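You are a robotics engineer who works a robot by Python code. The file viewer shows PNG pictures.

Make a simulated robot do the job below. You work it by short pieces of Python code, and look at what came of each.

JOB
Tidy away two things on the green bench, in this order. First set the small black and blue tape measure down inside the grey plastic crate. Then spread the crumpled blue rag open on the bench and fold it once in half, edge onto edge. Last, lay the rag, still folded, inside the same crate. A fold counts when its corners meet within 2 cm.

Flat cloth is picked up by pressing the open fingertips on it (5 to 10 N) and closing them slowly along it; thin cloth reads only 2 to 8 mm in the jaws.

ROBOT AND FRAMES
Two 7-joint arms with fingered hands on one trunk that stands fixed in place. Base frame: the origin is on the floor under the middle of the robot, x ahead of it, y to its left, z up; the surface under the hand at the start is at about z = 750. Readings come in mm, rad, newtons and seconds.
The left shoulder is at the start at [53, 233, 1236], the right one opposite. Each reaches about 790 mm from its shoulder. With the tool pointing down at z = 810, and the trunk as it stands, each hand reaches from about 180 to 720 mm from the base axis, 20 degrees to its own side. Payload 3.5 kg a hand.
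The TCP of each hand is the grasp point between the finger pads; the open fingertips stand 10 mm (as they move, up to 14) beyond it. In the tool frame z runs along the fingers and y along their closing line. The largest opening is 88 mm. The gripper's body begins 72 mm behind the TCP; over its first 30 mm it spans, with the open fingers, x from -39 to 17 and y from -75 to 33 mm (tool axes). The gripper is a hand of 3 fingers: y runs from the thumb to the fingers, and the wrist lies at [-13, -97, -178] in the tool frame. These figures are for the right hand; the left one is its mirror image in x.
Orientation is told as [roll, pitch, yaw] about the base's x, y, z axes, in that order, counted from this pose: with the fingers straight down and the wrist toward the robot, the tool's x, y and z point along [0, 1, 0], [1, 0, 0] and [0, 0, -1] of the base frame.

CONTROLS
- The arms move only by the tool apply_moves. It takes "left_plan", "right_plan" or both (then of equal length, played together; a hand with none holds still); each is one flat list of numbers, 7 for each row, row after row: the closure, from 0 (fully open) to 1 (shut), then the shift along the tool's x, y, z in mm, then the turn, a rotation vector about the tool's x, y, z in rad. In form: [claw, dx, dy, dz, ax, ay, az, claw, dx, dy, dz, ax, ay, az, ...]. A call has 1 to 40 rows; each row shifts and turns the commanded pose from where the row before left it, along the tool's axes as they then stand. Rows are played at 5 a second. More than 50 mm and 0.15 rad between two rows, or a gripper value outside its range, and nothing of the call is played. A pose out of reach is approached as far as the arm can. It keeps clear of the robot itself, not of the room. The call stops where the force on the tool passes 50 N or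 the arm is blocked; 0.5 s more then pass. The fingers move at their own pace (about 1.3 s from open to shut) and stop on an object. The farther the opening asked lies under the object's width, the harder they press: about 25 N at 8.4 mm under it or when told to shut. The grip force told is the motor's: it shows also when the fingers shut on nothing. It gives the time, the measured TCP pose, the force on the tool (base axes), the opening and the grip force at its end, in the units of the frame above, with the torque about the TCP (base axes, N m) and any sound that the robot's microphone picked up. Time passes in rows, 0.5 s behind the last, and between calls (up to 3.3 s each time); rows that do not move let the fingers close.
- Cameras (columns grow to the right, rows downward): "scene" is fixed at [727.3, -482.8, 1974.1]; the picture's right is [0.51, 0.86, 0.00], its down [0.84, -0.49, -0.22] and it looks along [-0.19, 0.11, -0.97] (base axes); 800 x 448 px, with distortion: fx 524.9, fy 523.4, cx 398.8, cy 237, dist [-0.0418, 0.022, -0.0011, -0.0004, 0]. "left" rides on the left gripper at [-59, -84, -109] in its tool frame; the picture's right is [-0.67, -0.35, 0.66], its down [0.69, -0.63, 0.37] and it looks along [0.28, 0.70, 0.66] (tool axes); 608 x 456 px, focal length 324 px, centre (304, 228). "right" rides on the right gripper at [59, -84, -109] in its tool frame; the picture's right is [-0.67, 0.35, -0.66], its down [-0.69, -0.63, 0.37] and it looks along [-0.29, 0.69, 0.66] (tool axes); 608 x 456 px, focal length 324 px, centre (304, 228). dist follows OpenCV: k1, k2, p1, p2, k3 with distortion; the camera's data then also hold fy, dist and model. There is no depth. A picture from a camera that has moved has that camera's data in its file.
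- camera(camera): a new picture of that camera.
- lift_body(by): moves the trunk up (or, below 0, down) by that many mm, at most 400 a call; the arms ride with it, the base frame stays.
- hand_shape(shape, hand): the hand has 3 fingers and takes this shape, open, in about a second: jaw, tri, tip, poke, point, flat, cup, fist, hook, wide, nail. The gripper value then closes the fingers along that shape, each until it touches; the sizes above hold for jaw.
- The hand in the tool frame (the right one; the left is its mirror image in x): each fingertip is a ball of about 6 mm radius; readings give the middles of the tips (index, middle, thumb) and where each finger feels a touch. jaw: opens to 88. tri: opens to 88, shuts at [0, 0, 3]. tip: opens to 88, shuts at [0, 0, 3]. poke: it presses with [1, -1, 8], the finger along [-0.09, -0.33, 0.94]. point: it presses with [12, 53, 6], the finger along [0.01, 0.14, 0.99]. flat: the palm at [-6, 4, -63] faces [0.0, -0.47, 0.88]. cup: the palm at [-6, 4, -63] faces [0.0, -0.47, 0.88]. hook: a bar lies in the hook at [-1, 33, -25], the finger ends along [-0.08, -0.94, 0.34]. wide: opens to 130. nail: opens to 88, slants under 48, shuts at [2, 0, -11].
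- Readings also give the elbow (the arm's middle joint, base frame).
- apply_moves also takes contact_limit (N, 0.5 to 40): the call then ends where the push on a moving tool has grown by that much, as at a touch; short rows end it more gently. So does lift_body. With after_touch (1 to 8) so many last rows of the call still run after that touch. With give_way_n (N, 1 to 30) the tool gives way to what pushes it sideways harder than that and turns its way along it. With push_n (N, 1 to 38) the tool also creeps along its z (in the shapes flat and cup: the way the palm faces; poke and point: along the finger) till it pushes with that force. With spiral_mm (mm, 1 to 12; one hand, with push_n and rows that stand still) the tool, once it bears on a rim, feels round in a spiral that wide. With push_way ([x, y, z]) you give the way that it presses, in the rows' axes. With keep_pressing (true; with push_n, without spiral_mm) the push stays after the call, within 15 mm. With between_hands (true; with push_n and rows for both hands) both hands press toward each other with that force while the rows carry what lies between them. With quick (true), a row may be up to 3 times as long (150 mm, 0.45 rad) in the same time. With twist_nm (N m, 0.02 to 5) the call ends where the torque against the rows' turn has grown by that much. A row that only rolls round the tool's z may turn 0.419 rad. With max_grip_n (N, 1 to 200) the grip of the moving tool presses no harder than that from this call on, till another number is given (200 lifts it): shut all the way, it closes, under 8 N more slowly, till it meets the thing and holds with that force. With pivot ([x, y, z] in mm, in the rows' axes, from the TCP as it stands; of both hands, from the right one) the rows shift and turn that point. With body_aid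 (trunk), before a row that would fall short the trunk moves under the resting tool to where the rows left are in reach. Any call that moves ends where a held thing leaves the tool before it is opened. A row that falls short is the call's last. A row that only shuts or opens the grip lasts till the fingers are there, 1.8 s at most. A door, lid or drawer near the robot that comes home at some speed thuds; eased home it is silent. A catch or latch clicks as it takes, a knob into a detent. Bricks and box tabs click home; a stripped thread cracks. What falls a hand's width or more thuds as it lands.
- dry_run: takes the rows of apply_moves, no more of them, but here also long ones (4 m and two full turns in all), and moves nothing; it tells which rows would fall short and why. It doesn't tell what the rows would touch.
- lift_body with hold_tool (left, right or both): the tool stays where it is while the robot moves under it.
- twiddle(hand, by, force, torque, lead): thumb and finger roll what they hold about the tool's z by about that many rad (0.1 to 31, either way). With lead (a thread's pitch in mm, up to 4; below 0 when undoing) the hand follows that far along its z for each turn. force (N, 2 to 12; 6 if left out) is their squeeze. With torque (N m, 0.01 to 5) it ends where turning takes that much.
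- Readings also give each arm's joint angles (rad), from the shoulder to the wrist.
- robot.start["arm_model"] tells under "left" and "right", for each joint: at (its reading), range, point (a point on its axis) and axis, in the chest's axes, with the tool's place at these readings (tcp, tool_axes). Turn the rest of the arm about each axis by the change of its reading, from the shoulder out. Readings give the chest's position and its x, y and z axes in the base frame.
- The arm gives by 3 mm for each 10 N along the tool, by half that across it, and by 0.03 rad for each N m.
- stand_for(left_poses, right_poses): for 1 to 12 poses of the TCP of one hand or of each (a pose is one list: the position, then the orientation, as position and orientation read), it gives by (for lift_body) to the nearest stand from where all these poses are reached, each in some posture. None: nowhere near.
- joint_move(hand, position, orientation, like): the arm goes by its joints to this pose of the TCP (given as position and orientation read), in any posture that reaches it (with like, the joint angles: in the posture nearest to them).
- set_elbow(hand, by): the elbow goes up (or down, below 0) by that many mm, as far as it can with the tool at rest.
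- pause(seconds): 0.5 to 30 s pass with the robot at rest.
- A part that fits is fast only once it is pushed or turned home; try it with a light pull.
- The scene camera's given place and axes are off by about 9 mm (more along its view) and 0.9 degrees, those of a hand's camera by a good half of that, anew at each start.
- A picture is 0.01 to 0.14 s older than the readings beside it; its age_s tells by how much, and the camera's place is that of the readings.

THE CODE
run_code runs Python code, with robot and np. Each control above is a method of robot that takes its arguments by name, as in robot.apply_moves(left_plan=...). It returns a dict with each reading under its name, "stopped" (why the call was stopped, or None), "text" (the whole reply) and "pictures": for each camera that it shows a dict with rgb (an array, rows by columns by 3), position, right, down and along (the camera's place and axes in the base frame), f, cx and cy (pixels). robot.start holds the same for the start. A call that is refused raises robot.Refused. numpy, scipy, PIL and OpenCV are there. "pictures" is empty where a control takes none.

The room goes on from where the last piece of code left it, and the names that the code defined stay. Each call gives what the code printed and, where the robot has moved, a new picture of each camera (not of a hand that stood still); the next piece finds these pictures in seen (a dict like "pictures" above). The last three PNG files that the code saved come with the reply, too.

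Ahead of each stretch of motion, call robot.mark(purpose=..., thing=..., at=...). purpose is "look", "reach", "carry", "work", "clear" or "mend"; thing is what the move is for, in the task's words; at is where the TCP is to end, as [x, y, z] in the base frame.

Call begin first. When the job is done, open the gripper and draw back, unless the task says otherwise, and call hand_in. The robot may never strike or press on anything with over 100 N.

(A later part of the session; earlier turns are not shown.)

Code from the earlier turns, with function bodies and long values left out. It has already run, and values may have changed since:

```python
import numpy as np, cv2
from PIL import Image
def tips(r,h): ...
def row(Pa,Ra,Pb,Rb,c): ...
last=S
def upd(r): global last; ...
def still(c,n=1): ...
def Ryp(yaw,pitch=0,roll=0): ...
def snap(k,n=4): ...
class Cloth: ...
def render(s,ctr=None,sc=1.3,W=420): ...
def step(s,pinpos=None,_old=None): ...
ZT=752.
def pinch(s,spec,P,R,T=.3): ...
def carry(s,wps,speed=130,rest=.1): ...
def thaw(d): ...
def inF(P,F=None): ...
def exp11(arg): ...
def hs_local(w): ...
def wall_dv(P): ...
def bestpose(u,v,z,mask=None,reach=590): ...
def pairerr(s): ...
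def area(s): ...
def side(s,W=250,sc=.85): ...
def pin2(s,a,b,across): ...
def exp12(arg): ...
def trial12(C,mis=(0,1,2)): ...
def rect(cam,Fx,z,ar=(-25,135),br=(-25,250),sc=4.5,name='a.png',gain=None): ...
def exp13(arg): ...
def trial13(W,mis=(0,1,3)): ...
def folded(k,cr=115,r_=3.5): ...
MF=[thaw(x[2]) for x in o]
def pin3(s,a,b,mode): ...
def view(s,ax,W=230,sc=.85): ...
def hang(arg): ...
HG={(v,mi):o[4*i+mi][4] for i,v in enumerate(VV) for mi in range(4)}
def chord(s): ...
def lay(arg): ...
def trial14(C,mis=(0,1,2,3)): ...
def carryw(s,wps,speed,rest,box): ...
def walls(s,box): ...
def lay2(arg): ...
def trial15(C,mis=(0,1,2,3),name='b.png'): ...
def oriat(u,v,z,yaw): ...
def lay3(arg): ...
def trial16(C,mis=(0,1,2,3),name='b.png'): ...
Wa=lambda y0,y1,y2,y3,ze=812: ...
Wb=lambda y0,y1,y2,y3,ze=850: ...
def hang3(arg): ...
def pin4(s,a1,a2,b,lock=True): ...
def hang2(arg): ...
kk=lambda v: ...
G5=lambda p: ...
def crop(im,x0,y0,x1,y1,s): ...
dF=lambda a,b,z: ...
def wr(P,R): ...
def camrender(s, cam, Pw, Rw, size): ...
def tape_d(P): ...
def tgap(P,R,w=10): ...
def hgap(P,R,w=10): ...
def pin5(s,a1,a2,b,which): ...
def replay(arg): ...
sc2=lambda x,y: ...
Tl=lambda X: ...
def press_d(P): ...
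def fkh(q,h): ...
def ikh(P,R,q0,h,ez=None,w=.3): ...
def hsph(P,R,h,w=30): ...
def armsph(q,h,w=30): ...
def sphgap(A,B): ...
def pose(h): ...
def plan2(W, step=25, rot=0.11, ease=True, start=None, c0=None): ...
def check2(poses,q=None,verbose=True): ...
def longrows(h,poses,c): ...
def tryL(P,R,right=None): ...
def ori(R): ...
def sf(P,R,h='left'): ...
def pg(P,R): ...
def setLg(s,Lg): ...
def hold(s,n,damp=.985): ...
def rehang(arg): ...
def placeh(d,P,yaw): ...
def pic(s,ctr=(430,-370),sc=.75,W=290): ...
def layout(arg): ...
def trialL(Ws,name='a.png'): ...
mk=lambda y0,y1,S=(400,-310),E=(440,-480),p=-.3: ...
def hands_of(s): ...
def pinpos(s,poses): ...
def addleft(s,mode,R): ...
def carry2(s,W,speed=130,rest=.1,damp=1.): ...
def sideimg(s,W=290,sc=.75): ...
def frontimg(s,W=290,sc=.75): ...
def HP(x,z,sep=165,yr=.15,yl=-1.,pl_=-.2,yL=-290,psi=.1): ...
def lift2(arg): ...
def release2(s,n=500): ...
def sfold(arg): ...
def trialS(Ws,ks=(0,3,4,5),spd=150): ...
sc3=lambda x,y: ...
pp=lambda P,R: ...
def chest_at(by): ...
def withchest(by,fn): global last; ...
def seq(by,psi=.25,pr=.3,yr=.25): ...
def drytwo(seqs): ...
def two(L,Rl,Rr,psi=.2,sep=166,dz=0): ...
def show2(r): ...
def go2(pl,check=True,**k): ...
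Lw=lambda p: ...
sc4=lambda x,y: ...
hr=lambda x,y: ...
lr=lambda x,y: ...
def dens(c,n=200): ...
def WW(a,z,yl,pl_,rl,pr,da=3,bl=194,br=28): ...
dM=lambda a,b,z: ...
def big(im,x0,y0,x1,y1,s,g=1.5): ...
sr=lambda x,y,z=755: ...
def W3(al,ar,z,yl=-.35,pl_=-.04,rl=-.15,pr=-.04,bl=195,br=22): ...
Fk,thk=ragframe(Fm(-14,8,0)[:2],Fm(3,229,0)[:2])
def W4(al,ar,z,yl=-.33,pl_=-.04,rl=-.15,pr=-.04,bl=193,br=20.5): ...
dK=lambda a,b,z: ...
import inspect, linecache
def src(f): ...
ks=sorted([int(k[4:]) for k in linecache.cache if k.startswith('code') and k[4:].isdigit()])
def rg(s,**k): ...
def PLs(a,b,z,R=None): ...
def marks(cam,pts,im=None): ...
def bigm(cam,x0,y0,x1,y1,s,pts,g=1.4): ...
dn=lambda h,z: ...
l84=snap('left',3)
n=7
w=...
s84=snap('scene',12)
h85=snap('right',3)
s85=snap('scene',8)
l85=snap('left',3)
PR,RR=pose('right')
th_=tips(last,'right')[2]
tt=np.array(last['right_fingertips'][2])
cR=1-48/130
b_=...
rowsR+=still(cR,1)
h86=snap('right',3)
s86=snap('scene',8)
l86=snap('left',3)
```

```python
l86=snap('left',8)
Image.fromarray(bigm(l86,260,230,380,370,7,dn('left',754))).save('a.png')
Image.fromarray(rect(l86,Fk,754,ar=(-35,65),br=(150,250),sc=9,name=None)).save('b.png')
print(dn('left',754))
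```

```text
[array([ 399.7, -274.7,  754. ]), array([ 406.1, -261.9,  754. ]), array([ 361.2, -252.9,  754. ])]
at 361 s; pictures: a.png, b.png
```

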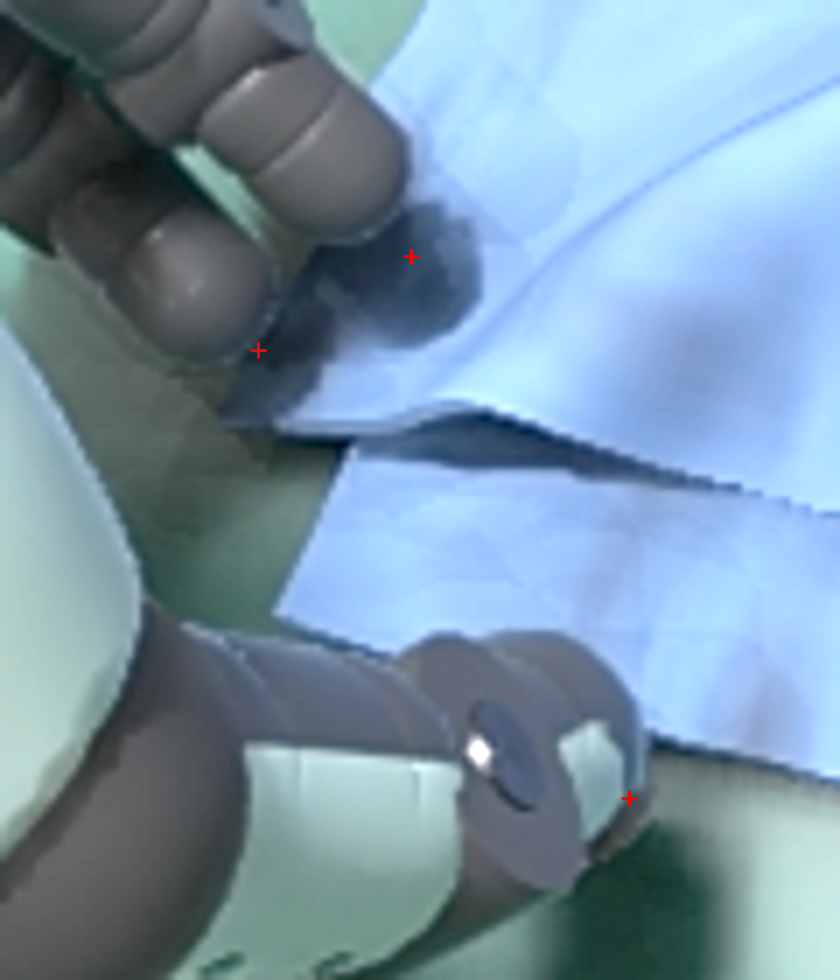

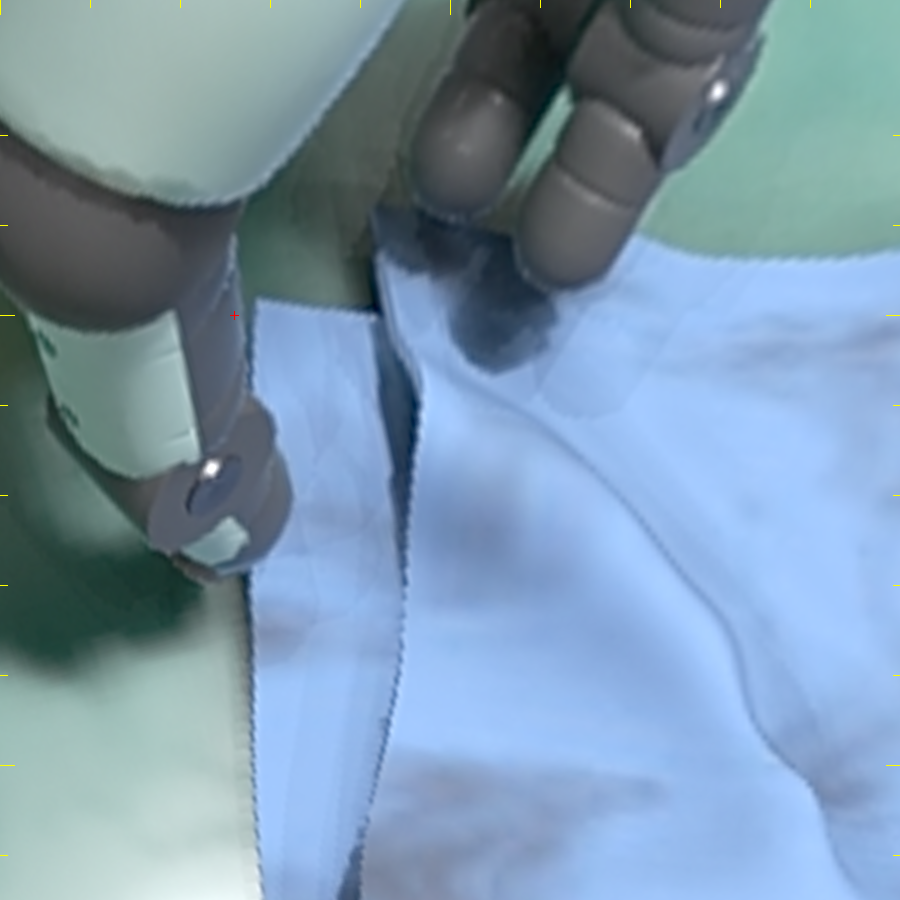

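```python
PL,RL=pose('left');m0=inF(tips(last,'left')[1],Fk);print(m0)
d0=dK(-6.5-m0[0],200.5-m0[1],0)
robot.mark(purpose='mend',thing='blue rag',at=[float(x) for x in PL+d0+dK(1.5,12,-10)])
r=go2(plan2([dict(left=(PL+d0+[0,0,-4],RL,.62)),dict(left=(PL+d0+[0,0,-13],RL,.62))],step=4,ease=False),contact_limit=1.5)
print([inF(t_,Fk).tolist() for t_ in tips(last,'left')])
l87=snap('left',3)
PL,RL=pose('left');rowsL=still(.62,2);a_=(PL,RL)
for i in range(1,6):
    nl=(PL+dK(.2*i,2.4*i,0),RL);rowsL+=row(*a_,*nl,.62);a_=nl
r=go2(dict(left_plan=[float(x) for x in rowsL]),push_n=2)
print([inF(t_,Fk).tolist() for t_ in tips(last,'left')])
l88=snap('left',4);s88=snap('scene',8)
Image.fromarray(np.hstack([rect(l,Fk,754,ar=(-35,65),br=(150,250),sc=9,name=None) for l in (l87,l88)])).save('b.png')
rect(s88,Fk,755,ar=(-35,125),name='c.png')
```

```text
[-10.7 202.6 767.5]
t 362.7 stopped stopped in row 4 (left hand): the force on the tool changed by as much as was asked; the commanded pose now lies on the row's line, as far along as the tool got
  left P [379.1, -263.6, 765.0] o [-0.25, 0.079, -0.407] F [-0.4, -0.1, 1.7] w 33.9 g 0.0 elbow [384.2, 92.4, 1013.6] q [1.86, -0.02, -1.54, 1.5, 1.25, -1.33, 2.18]
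  right P [434.8, -457.4, 760.9] o [-0.004, -0.005, 0.189] F [-0.5, 0.6, 1.2] w 32.1 g 1.0 elbow [119.4, -525.3, 1128.1] q [1.55, 2.03, -1.93, 2.08, 1.31, -0.28, 0.52]
[[3.2, 191.7, 761.3], [-5.7, 201.8, 757.8], [31.7, 225.5, 764.6]]
t 364.5 stopped None
  left P [373.9, -253.5, 765.1] o [-0.251, 0.075, -0.405] F [0.2, -1.0, 2.2] w 32.4 g 0.0 elbow [386.5, 100.4, 1013.6] q [1.86, 0.02, -1.54, 1.56, 1.24, -1.35, 2.22]
  right P [435.0, -457.1, 760.9] o [-0.005, -0.005, 0.189] F [-0.2, -0.7, 2.1] w 32.3 g 0.6 elbow [124.0, -524.4, 1124.2] q [1.55, 2.03, -1.93, 2.08, 1.3, -0.27, 0.52]
[[4.5, 203.0, 761.5], [-5.0, 212.6, 757.9], [33.8, 237.7, 763.5]]
at 365 s; pictures: scene, left, b.png, c.png
```

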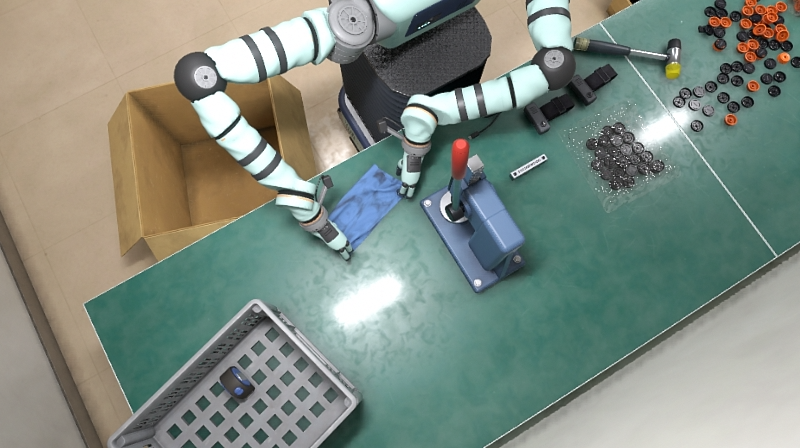

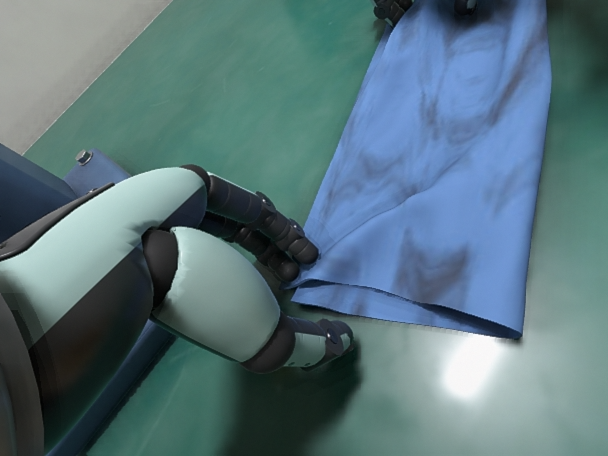

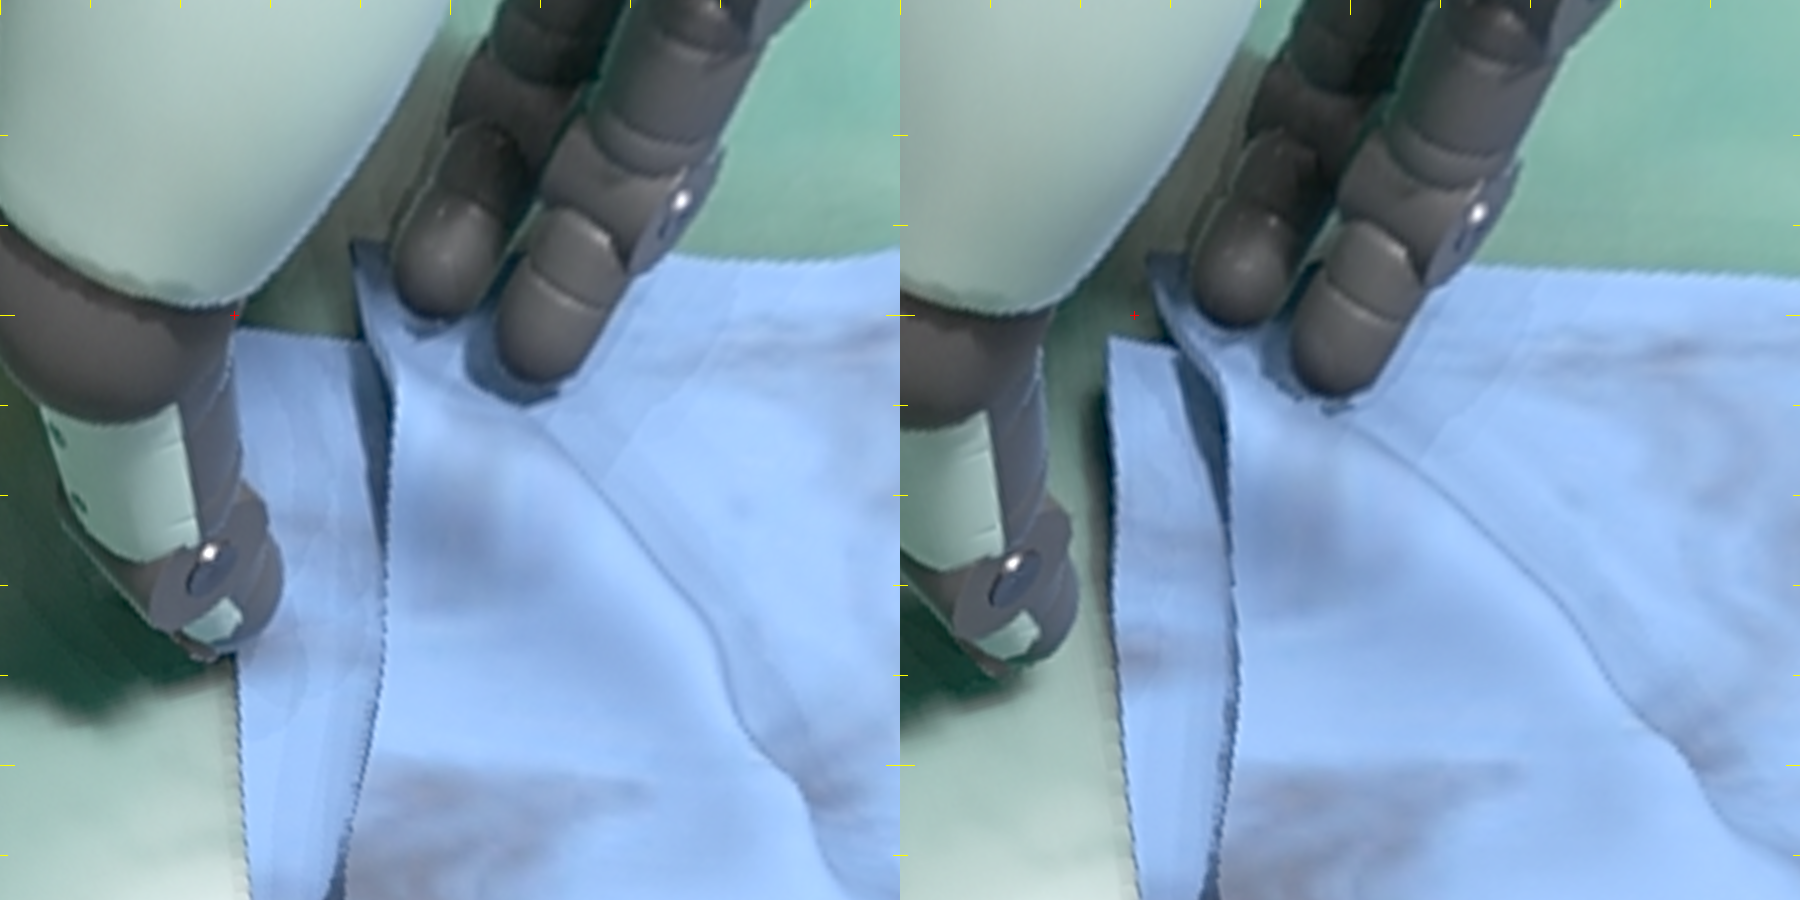

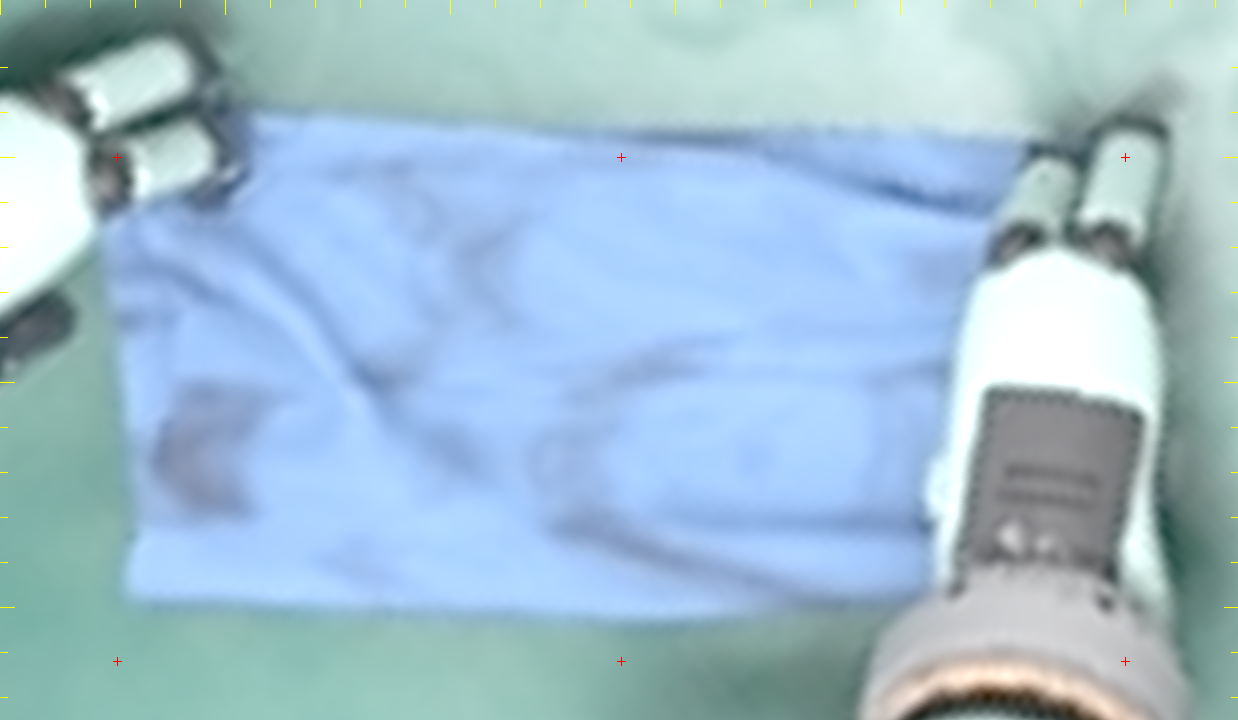

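```python
for nm in ['MF','pin4','hang2','lay3','trial16','setLg','camrender','pmap','oriat','hgap','tgap','wr','L2B','B2L','armpath','gaps','longrows','sf']:
    o=globals().get(nm)
    print('#####',nm,type(o))
    if callable(o) and hasattr(o,'__code__'): print(o.__code__.co_filename);src(o)
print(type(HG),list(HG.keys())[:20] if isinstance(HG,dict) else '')
```

```text
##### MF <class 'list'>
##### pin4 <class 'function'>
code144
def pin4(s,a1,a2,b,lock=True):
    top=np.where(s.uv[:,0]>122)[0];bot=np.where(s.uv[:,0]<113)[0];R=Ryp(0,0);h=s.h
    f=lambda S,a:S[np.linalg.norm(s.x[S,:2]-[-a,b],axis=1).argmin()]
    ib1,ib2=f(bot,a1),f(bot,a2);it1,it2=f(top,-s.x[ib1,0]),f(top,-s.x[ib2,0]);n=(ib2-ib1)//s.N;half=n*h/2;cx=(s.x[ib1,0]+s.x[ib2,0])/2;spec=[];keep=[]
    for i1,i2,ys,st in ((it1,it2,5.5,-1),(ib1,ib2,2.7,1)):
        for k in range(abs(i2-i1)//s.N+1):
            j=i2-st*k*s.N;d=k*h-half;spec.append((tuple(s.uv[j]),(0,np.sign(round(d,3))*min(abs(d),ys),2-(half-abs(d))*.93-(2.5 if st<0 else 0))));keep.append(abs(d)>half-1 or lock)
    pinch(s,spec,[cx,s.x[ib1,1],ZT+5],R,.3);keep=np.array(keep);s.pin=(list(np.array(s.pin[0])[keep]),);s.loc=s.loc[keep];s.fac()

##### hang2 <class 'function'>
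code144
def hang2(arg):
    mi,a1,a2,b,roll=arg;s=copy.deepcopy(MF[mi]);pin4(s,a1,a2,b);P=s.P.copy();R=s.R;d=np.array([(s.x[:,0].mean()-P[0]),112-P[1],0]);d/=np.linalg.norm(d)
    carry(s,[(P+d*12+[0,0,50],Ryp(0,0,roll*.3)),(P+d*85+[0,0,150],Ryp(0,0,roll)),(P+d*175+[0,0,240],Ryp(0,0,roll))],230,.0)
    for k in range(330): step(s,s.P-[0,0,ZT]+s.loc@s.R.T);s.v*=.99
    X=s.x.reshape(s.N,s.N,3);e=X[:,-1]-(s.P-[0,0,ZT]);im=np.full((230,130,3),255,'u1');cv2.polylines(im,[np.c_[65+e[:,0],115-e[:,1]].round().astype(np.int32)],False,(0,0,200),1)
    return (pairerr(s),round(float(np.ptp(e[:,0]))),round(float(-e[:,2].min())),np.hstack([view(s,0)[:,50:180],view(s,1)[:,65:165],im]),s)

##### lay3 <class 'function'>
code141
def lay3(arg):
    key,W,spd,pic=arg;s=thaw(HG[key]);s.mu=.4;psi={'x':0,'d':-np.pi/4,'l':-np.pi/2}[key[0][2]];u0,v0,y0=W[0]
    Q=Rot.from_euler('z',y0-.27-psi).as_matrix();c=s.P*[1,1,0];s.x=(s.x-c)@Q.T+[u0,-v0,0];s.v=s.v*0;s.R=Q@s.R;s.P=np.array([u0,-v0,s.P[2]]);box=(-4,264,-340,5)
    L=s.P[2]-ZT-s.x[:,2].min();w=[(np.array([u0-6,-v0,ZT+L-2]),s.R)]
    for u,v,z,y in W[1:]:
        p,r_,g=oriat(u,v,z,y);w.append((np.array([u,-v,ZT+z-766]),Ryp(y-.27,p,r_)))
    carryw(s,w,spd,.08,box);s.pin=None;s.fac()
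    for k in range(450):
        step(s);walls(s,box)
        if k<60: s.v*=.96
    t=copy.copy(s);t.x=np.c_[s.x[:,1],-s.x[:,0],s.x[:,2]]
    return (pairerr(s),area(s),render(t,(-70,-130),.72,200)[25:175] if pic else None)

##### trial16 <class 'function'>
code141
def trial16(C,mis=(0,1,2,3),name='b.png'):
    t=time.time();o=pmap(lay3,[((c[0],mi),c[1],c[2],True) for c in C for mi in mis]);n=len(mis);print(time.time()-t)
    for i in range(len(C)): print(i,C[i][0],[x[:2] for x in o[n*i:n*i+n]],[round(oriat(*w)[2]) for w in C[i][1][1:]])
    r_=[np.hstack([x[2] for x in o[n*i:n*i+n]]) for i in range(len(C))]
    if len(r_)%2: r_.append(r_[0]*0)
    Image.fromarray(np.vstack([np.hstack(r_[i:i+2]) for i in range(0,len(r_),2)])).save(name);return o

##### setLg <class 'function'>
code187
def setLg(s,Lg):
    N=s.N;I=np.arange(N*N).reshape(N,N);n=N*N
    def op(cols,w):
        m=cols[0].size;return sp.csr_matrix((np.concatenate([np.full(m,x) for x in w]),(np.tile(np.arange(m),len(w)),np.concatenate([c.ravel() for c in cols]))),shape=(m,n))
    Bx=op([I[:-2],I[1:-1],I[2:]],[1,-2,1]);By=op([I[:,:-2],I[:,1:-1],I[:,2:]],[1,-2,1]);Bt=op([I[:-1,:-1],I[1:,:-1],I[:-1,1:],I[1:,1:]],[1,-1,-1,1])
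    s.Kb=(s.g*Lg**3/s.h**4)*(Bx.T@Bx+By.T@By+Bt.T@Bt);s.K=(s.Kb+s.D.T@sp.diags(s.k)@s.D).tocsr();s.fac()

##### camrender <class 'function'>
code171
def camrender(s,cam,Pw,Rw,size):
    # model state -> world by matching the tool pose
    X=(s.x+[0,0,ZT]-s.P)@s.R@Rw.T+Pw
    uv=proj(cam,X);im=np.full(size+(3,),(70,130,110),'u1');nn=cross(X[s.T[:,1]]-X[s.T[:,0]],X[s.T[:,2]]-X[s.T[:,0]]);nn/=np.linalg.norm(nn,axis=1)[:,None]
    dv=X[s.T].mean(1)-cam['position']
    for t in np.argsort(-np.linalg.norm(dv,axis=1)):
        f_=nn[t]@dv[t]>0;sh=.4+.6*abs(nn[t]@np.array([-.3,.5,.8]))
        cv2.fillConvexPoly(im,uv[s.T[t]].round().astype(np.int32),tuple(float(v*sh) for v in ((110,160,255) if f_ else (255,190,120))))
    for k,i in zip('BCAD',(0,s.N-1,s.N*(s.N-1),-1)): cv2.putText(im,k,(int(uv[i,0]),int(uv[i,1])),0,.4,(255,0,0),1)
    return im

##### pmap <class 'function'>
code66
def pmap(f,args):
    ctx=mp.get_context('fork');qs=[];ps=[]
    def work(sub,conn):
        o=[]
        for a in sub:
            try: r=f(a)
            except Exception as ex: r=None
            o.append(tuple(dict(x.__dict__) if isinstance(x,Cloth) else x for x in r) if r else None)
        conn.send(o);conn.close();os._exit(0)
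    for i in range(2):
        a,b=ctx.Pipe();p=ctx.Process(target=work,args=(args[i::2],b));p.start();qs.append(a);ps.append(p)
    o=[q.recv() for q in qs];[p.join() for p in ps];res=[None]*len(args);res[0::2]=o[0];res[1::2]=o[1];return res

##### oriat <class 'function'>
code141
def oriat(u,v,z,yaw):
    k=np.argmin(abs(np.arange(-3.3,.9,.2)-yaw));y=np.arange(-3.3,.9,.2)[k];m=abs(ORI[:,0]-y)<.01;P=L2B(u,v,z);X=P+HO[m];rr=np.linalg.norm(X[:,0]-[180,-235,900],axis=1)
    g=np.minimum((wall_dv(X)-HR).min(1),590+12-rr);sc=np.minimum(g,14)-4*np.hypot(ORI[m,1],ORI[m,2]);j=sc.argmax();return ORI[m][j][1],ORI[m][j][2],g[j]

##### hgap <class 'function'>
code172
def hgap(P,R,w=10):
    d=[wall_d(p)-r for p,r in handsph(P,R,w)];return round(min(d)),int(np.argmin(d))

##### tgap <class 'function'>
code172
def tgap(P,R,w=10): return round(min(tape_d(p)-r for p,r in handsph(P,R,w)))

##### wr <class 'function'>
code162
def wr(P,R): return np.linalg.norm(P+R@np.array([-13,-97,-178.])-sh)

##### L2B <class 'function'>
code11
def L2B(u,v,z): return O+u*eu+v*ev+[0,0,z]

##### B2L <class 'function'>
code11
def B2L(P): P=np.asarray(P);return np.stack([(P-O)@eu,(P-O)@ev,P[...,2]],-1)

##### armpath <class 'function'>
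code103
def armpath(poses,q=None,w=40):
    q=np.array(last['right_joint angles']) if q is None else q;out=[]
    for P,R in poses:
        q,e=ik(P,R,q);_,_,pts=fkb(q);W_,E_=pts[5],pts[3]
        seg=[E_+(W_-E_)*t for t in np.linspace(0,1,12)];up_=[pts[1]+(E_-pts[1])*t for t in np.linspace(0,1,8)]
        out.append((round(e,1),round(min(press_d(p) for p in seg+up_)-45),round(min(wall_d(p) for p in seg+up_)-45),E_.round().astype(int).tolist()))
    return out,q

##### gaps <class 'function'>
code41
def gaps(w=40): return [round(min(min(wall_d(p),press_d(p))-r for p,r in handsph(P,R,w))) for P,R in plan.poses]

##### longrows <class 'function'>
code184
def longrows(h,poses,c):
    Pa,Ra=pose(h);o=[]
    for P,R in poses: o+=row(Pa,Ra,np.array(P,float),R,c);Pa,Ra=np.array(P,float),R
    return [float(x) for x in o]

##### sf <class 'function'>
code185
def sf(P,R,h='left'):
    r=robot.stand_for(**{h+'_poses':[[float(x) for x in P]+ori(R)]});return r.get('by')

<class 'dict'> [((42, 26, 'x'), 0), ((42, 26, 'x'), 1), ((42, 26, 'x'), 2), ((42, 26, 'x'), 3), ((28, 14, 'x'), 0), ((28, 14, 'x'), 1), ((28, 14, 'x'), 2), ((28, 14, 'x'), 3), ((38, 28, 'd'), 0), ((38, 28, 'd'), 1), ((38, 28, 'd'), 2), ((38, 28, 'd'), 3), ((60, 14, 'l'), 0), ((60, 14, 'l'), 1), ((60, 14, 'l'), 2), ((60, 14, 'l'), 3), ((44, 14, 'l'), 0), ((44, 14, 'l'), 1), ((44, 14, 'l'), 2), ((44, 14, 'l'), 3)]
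at 365 s; pictures: none, as the robot has not moved
```

```python
import re
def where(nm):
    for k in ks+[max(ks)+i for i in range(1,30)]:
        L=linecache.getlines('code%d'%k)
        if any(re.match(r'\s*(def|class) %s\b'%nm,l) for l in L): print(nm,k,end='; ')
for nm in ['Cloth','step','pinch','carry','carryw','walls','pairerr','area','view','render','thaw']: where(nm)
print()
for f in [Cloth.__init__,Cloth.fac,step,pinch,carry,carryw,walls,pairerr,area,view,render,thaw]:
    try:
        c=f.__code__;L=linecache.getlines(c.co_filename);i=c.co_firstlineno-1;ind=len(L[i])-len(L[i].lstrip());out=[L[i]]
        for l in L[i+1:]:
            if l.strip()=='' or len(l)-len(l.lstrip())>ind: out.append(l)
            else: break
        print(''.join(out))
    except Exception as e: print(e)
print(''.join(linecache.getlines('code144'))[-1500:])
print(MF[0].N,MF[0].h,ZT,[ (m.mu,getattr(m,'Lg',None)) for m in MF])
```

```text
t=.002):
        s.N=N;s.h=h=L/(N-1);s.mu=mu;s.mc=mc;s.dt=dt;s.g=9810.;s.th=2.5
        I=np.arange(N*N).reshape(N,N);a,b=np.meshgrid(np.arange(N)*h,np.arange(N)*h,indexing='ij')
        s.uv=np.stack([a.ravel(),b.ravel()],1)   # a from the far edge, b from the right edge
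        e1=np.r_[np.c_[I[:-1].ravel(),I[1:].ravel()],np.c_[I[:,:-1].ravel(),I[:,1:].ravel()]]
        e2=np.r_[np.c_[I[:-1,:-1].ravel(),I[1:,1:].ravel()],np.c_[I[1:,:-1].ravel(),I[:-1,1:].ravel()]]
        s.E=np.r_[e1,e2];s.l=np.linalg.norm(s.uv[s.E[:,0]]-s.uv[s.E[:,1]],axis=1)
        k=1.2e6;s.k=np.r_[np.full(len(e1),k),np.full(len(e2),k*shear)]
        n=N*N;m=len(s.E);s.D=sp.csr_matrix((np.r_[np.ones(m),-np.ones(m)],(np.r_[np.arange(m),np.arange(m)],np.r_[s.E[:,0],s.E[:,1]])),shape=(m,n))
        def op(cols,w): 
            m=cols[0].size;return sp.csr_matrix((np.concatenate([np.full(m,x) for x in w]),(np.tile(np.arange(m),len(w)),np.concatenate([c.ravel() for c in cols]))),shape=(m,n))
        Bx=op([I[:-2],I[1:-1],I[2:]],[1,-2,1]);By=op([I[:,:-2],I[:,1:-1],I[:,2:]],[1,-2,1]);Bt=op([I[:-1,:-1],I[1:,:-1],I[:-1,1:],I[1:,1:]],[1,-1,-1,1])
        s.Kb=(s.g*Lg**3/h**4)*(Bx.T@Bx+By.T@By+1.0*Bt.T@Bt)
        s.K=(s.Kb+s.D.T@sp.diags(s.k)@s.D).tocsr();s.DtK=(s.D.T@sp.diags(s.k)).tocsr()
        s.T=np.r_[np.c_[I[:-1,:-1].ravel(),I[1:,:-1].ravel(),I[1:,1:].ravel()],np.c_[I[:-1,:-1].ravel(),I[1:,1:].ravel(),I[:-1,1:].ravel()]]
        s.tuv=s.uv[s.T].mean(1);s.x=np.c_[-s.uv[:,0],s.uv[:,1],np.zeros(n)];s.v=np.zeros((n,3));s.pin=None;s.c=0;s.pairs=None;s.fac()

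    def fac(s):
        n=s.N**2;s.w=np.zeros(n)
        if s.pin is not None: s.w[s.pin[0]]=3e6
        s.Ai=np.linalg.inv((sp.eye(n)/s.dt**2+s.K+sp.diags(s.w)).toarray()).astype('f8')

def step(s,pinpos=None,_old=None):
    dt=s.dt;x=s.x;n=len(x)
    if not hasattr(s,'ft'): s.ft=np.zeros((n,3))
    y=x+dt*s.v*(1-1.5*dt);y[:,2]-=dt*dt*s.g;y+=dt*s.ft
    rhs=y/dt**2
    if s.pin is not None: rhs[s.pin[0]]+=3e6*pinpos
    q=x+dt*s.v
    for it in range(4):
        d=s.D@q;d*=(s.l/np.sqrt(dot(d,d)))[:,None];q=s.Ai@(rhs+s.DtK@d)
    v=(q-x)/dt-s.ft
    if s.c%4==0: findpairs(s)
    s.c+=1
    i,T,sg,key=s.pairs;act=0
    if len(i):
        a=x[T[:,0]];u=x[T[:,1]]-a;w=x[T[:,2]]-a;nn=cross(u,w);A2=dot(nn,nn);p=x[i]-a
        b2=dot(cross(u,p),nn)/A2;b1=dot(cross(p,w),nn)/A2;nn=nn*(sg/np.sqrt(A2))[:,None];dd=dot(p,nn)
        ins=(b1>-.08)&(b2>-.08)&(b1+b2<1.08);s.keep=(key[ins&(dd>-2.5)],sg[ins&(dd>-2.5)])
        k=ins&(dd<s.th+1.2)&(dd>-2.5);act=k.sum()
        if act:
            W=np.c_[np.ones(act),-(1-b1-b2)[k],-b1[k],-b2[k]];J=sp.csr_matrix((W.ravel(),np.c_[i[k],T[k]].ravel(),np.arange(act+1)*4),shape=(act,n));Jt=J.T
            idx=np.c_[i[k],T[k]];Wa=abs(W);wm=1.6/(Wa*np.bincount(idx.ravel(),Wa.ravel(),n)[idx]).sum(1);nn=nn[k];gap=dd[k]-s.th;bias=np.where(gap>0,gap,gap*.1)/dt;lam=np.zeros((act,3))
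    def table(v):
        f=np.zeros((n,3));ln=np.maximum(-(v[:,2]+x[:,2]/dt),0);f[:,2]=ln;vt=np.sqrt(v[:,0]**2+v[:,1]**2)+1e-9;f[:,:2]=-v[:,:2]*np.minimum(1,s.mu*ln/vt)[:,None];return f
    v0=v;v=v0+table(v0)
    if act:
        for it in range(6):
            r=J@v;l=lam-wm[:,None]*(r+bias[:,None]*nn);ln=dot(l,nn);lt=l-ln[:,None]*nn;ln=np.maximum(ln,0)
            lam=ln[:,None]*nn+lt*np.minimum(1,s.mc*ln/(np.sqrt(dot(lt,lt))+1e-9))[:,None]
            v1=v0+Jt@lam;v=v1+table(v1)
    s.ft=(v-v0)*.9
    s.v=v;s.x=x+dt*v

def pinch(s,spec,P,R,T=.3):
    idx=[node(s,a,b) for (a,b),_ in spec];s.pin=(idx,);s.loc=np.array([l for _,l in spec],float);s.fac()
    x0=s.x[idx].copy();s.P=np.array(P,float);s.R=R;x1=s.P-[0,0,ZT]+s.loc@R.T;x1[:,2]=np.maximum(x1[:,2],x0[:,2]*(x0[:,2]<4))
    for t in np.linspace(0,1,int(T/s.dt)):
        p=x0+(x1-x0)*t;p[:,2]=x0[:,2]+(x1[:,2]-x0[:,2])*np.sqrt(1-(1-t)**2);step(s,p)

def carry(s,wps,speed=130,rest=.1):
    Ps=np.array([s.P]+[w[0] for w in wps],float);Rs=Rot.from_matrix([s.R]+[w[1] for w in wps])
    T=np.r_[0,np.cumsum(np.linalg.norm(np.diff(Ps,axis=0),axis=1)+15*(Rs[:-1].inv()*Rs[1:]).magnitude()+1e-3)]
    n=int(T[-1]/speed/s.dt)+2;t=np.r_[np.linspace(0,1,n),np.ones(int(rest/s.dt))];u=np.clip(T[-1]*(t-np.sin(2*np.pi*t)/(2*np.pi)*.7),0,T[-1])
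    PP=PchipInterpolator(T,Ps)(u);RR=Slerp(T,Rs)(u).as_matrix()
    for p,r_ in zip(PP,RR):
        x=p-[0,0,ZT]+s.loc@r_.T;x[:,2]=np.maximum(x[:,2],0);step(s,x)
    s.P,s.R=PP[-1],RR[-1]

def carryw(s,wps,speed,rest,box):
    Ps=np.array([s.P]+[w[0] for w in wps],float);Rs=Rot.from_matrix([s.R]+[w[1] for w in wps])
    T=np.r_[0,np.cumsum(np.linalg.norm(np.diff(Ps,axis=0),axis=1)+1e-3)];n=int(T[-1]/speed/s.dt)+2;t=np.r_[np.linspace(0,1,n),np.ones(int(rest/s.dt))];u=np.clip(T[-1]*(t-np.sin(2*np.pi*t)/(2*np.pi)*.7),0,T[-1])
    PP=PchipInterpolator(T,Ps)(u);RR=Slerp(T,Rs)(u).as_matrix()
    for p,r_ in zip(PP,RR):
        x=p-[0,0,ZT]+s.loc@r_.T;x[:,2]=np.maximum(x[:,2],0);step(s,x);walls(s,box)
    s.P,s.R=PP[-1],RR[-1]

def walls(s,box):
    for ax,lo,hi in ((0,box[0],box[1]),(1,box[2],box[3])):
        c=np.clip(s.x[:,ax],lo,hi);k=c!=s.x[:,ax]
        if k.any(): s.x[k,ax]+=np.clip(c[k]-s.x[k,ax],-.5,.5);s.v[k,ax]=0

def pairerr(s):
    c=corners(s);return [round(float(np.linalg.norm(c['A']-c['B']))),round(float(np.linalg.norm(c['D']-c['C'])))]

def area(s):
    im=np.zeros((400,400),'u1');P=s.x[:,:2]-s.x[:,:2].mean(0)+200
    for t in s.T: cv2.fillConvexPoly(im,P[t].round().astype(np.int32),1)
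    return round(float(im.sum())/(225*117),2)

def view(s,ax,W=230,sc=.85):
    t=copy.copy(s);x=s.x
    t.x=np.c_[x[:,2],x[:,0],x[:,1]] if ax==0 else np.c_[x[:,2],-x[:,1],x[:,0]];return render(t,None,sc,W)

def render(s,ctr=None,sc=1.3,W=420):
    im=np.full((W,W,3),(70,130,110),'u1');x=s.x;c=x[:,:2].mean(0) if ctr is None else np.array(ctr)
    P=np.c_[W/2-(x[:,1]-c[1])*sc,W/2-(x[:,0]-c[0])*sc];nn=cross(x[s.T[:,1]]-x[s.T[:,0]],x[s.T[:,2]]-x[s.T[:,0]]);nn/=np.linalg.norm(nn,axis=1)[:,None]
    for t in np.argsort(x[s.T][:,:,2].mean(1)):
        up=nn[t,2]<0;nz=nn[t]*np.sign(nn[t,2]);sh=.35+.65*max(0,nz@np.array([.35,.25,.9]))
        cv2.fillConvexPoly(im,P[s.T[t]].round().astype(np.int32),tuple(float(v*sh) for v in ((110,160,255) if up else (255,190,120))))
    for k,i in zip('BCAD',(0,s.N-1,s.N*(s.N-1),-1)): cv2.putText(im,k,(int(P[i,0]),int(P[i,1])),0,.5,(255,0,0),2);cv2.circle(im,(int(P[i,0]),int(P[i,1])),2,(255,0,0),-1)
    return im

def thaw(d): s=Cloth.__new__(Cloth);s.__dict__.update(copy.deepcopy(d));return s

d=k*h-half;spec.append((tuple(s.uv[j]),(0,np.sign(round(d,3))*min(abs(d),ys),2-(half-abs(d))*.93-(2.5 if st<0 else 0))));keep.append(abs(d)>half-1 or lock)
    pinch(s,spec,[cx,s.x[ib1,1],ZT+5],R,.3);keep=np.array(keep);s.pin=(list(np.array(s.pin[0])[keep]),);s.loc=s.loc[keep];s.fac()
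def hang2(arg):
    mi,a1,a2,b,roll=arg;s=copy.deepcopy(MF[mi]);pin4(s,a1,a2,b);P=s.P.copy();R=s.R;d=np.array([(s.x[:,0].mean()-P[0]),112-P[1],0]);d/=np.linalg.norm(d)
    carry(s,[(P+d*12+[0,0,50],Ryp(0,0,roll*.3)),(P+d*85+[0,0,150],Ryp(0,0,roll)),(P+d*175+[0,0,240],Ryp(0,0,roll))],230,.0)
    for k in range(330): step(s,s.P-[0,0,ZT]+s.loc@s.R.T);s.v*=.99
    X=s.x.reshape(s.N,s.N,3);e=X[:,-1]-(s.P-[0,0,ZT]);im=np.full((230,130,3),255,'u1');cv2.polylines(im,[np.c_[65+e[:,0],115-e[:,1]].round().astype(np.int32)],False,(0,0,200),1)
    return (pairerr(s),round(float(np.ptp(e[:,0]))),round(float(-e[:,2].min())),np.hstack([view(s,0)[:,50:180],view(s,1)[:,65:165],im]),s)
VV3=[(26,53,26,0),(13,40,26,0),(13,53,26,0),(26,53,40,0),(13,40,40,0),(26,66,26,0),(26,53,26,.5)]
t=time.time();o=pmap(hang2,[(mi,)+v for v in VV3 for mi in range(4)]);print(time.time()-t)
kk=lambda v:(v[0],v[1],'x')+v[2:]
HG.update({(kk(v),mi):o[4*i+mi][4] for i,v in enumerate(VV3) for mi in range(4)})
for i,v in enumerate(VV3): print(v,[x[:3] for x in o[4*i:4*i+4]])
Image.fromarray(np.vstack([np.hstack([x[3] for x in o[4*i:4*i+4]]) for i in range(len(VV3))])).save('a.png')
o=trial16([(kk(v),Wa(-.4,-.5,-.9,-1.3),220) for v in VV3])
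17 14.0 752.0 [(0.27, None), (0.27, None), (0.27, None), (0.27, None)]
at 365 s; pictures: none, as the robot has not moved
```

```python
PR,RR=pose('right');PL,RL=pose('left')
rowsR=[];rowsL=[];a_=(PL,RL);b_=(PR,RR);cR=1-48/130
for dz,dl in ((.6,1),(1.2,3),(2.2,7),(5,12)):
    nr=(PR+[0,0,dz],RR);nl=(PL+[0,0,dl],RL);rowsR+=row(*b_,*nr,cR);rowsL+=row(*a_,*nl,.62);a_,b_=nl,nr
W=[dict(left=(PL+dK(8,-2,30),Ryp(-.41,.02,-.22),.62),right=(PR+dK(2,3,22),Ryp(.24,-.02),cR)),
   dict(left=(PL+dK(28,-4,55),Ryp(-.42,-.06,-.2),.62),right=(Fk(36,22,796),Ryp(.32,-.03),cR))]
pl=plan2(W,step=13,rot=.08,start={'left':a_,'right':b_});check2(plan2.poses)
pl={'left_plan':[float(x) for x in rowsL]+pl['left_plan'],'right_plan':[float(x) for x in rowsR]+pl['right_plan']}
robot.mark(purpose='clear',thing='blue rag',at=[float(x) for x in W[-1]['right'][0]])
r=go2(pl)
h89=snap('right',8);s89=snap('scene',12);l89=snap('left',8)
rect(s89,Fk,755,ar=(-35,125),name='a.png')
Image.fromarray(np.hstack([big(h89['rgb'],190,210,370,390,5,1.5),big(l89['rgb'],320,30,500,210,5,1.3)])).save('b.png')
rect(h89,Fk,755,ar=(-35,125),name='c.png')
```

```text
ik,Lpress,Robst,LR [(0, 27, 154, 126), (0, 39, 155, 117), (0, 50, 157, 103), (0, 61, 159, 88), (0, 68, 161, 81)] 
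 elbows {'left': [378.0, 77.0, 1055.0], 'right': [96.0, -524.0, 1131.0]} {'left': [2.01, -0.03, -1.5, 1.63, 1.28, -1.52, 2.37], 'right': [1.63, 2.11, -1.92, 2.1, 1.86, -0.34, -0.1]}
t 366.8 stopped None
  left P [348.2, -268.1, 818.9] o [-0.201, -0.057, -0.42] F [-0.8, 0.4, 0.0] w 32.1 g 0.1 elbow [377.5, 78.4, 1057.9] q [2.0, -0.03, -1.49, 1.65, 1.28, -1.54, 2.38]
  right P [425.5, -446.4, 795.7] o [0.001, -0.03, 0.319] F [-0.6, -0.4, -0.8] w 46.7 g 0.1 elbow [89.6, -523.1, 1133.3] q [1.58, 2.13, -1.87, 2.12, 1.85, -0.35, -0.08]
at 367 s; pictures: scene, right, left, a.png, b.png, c.png
```

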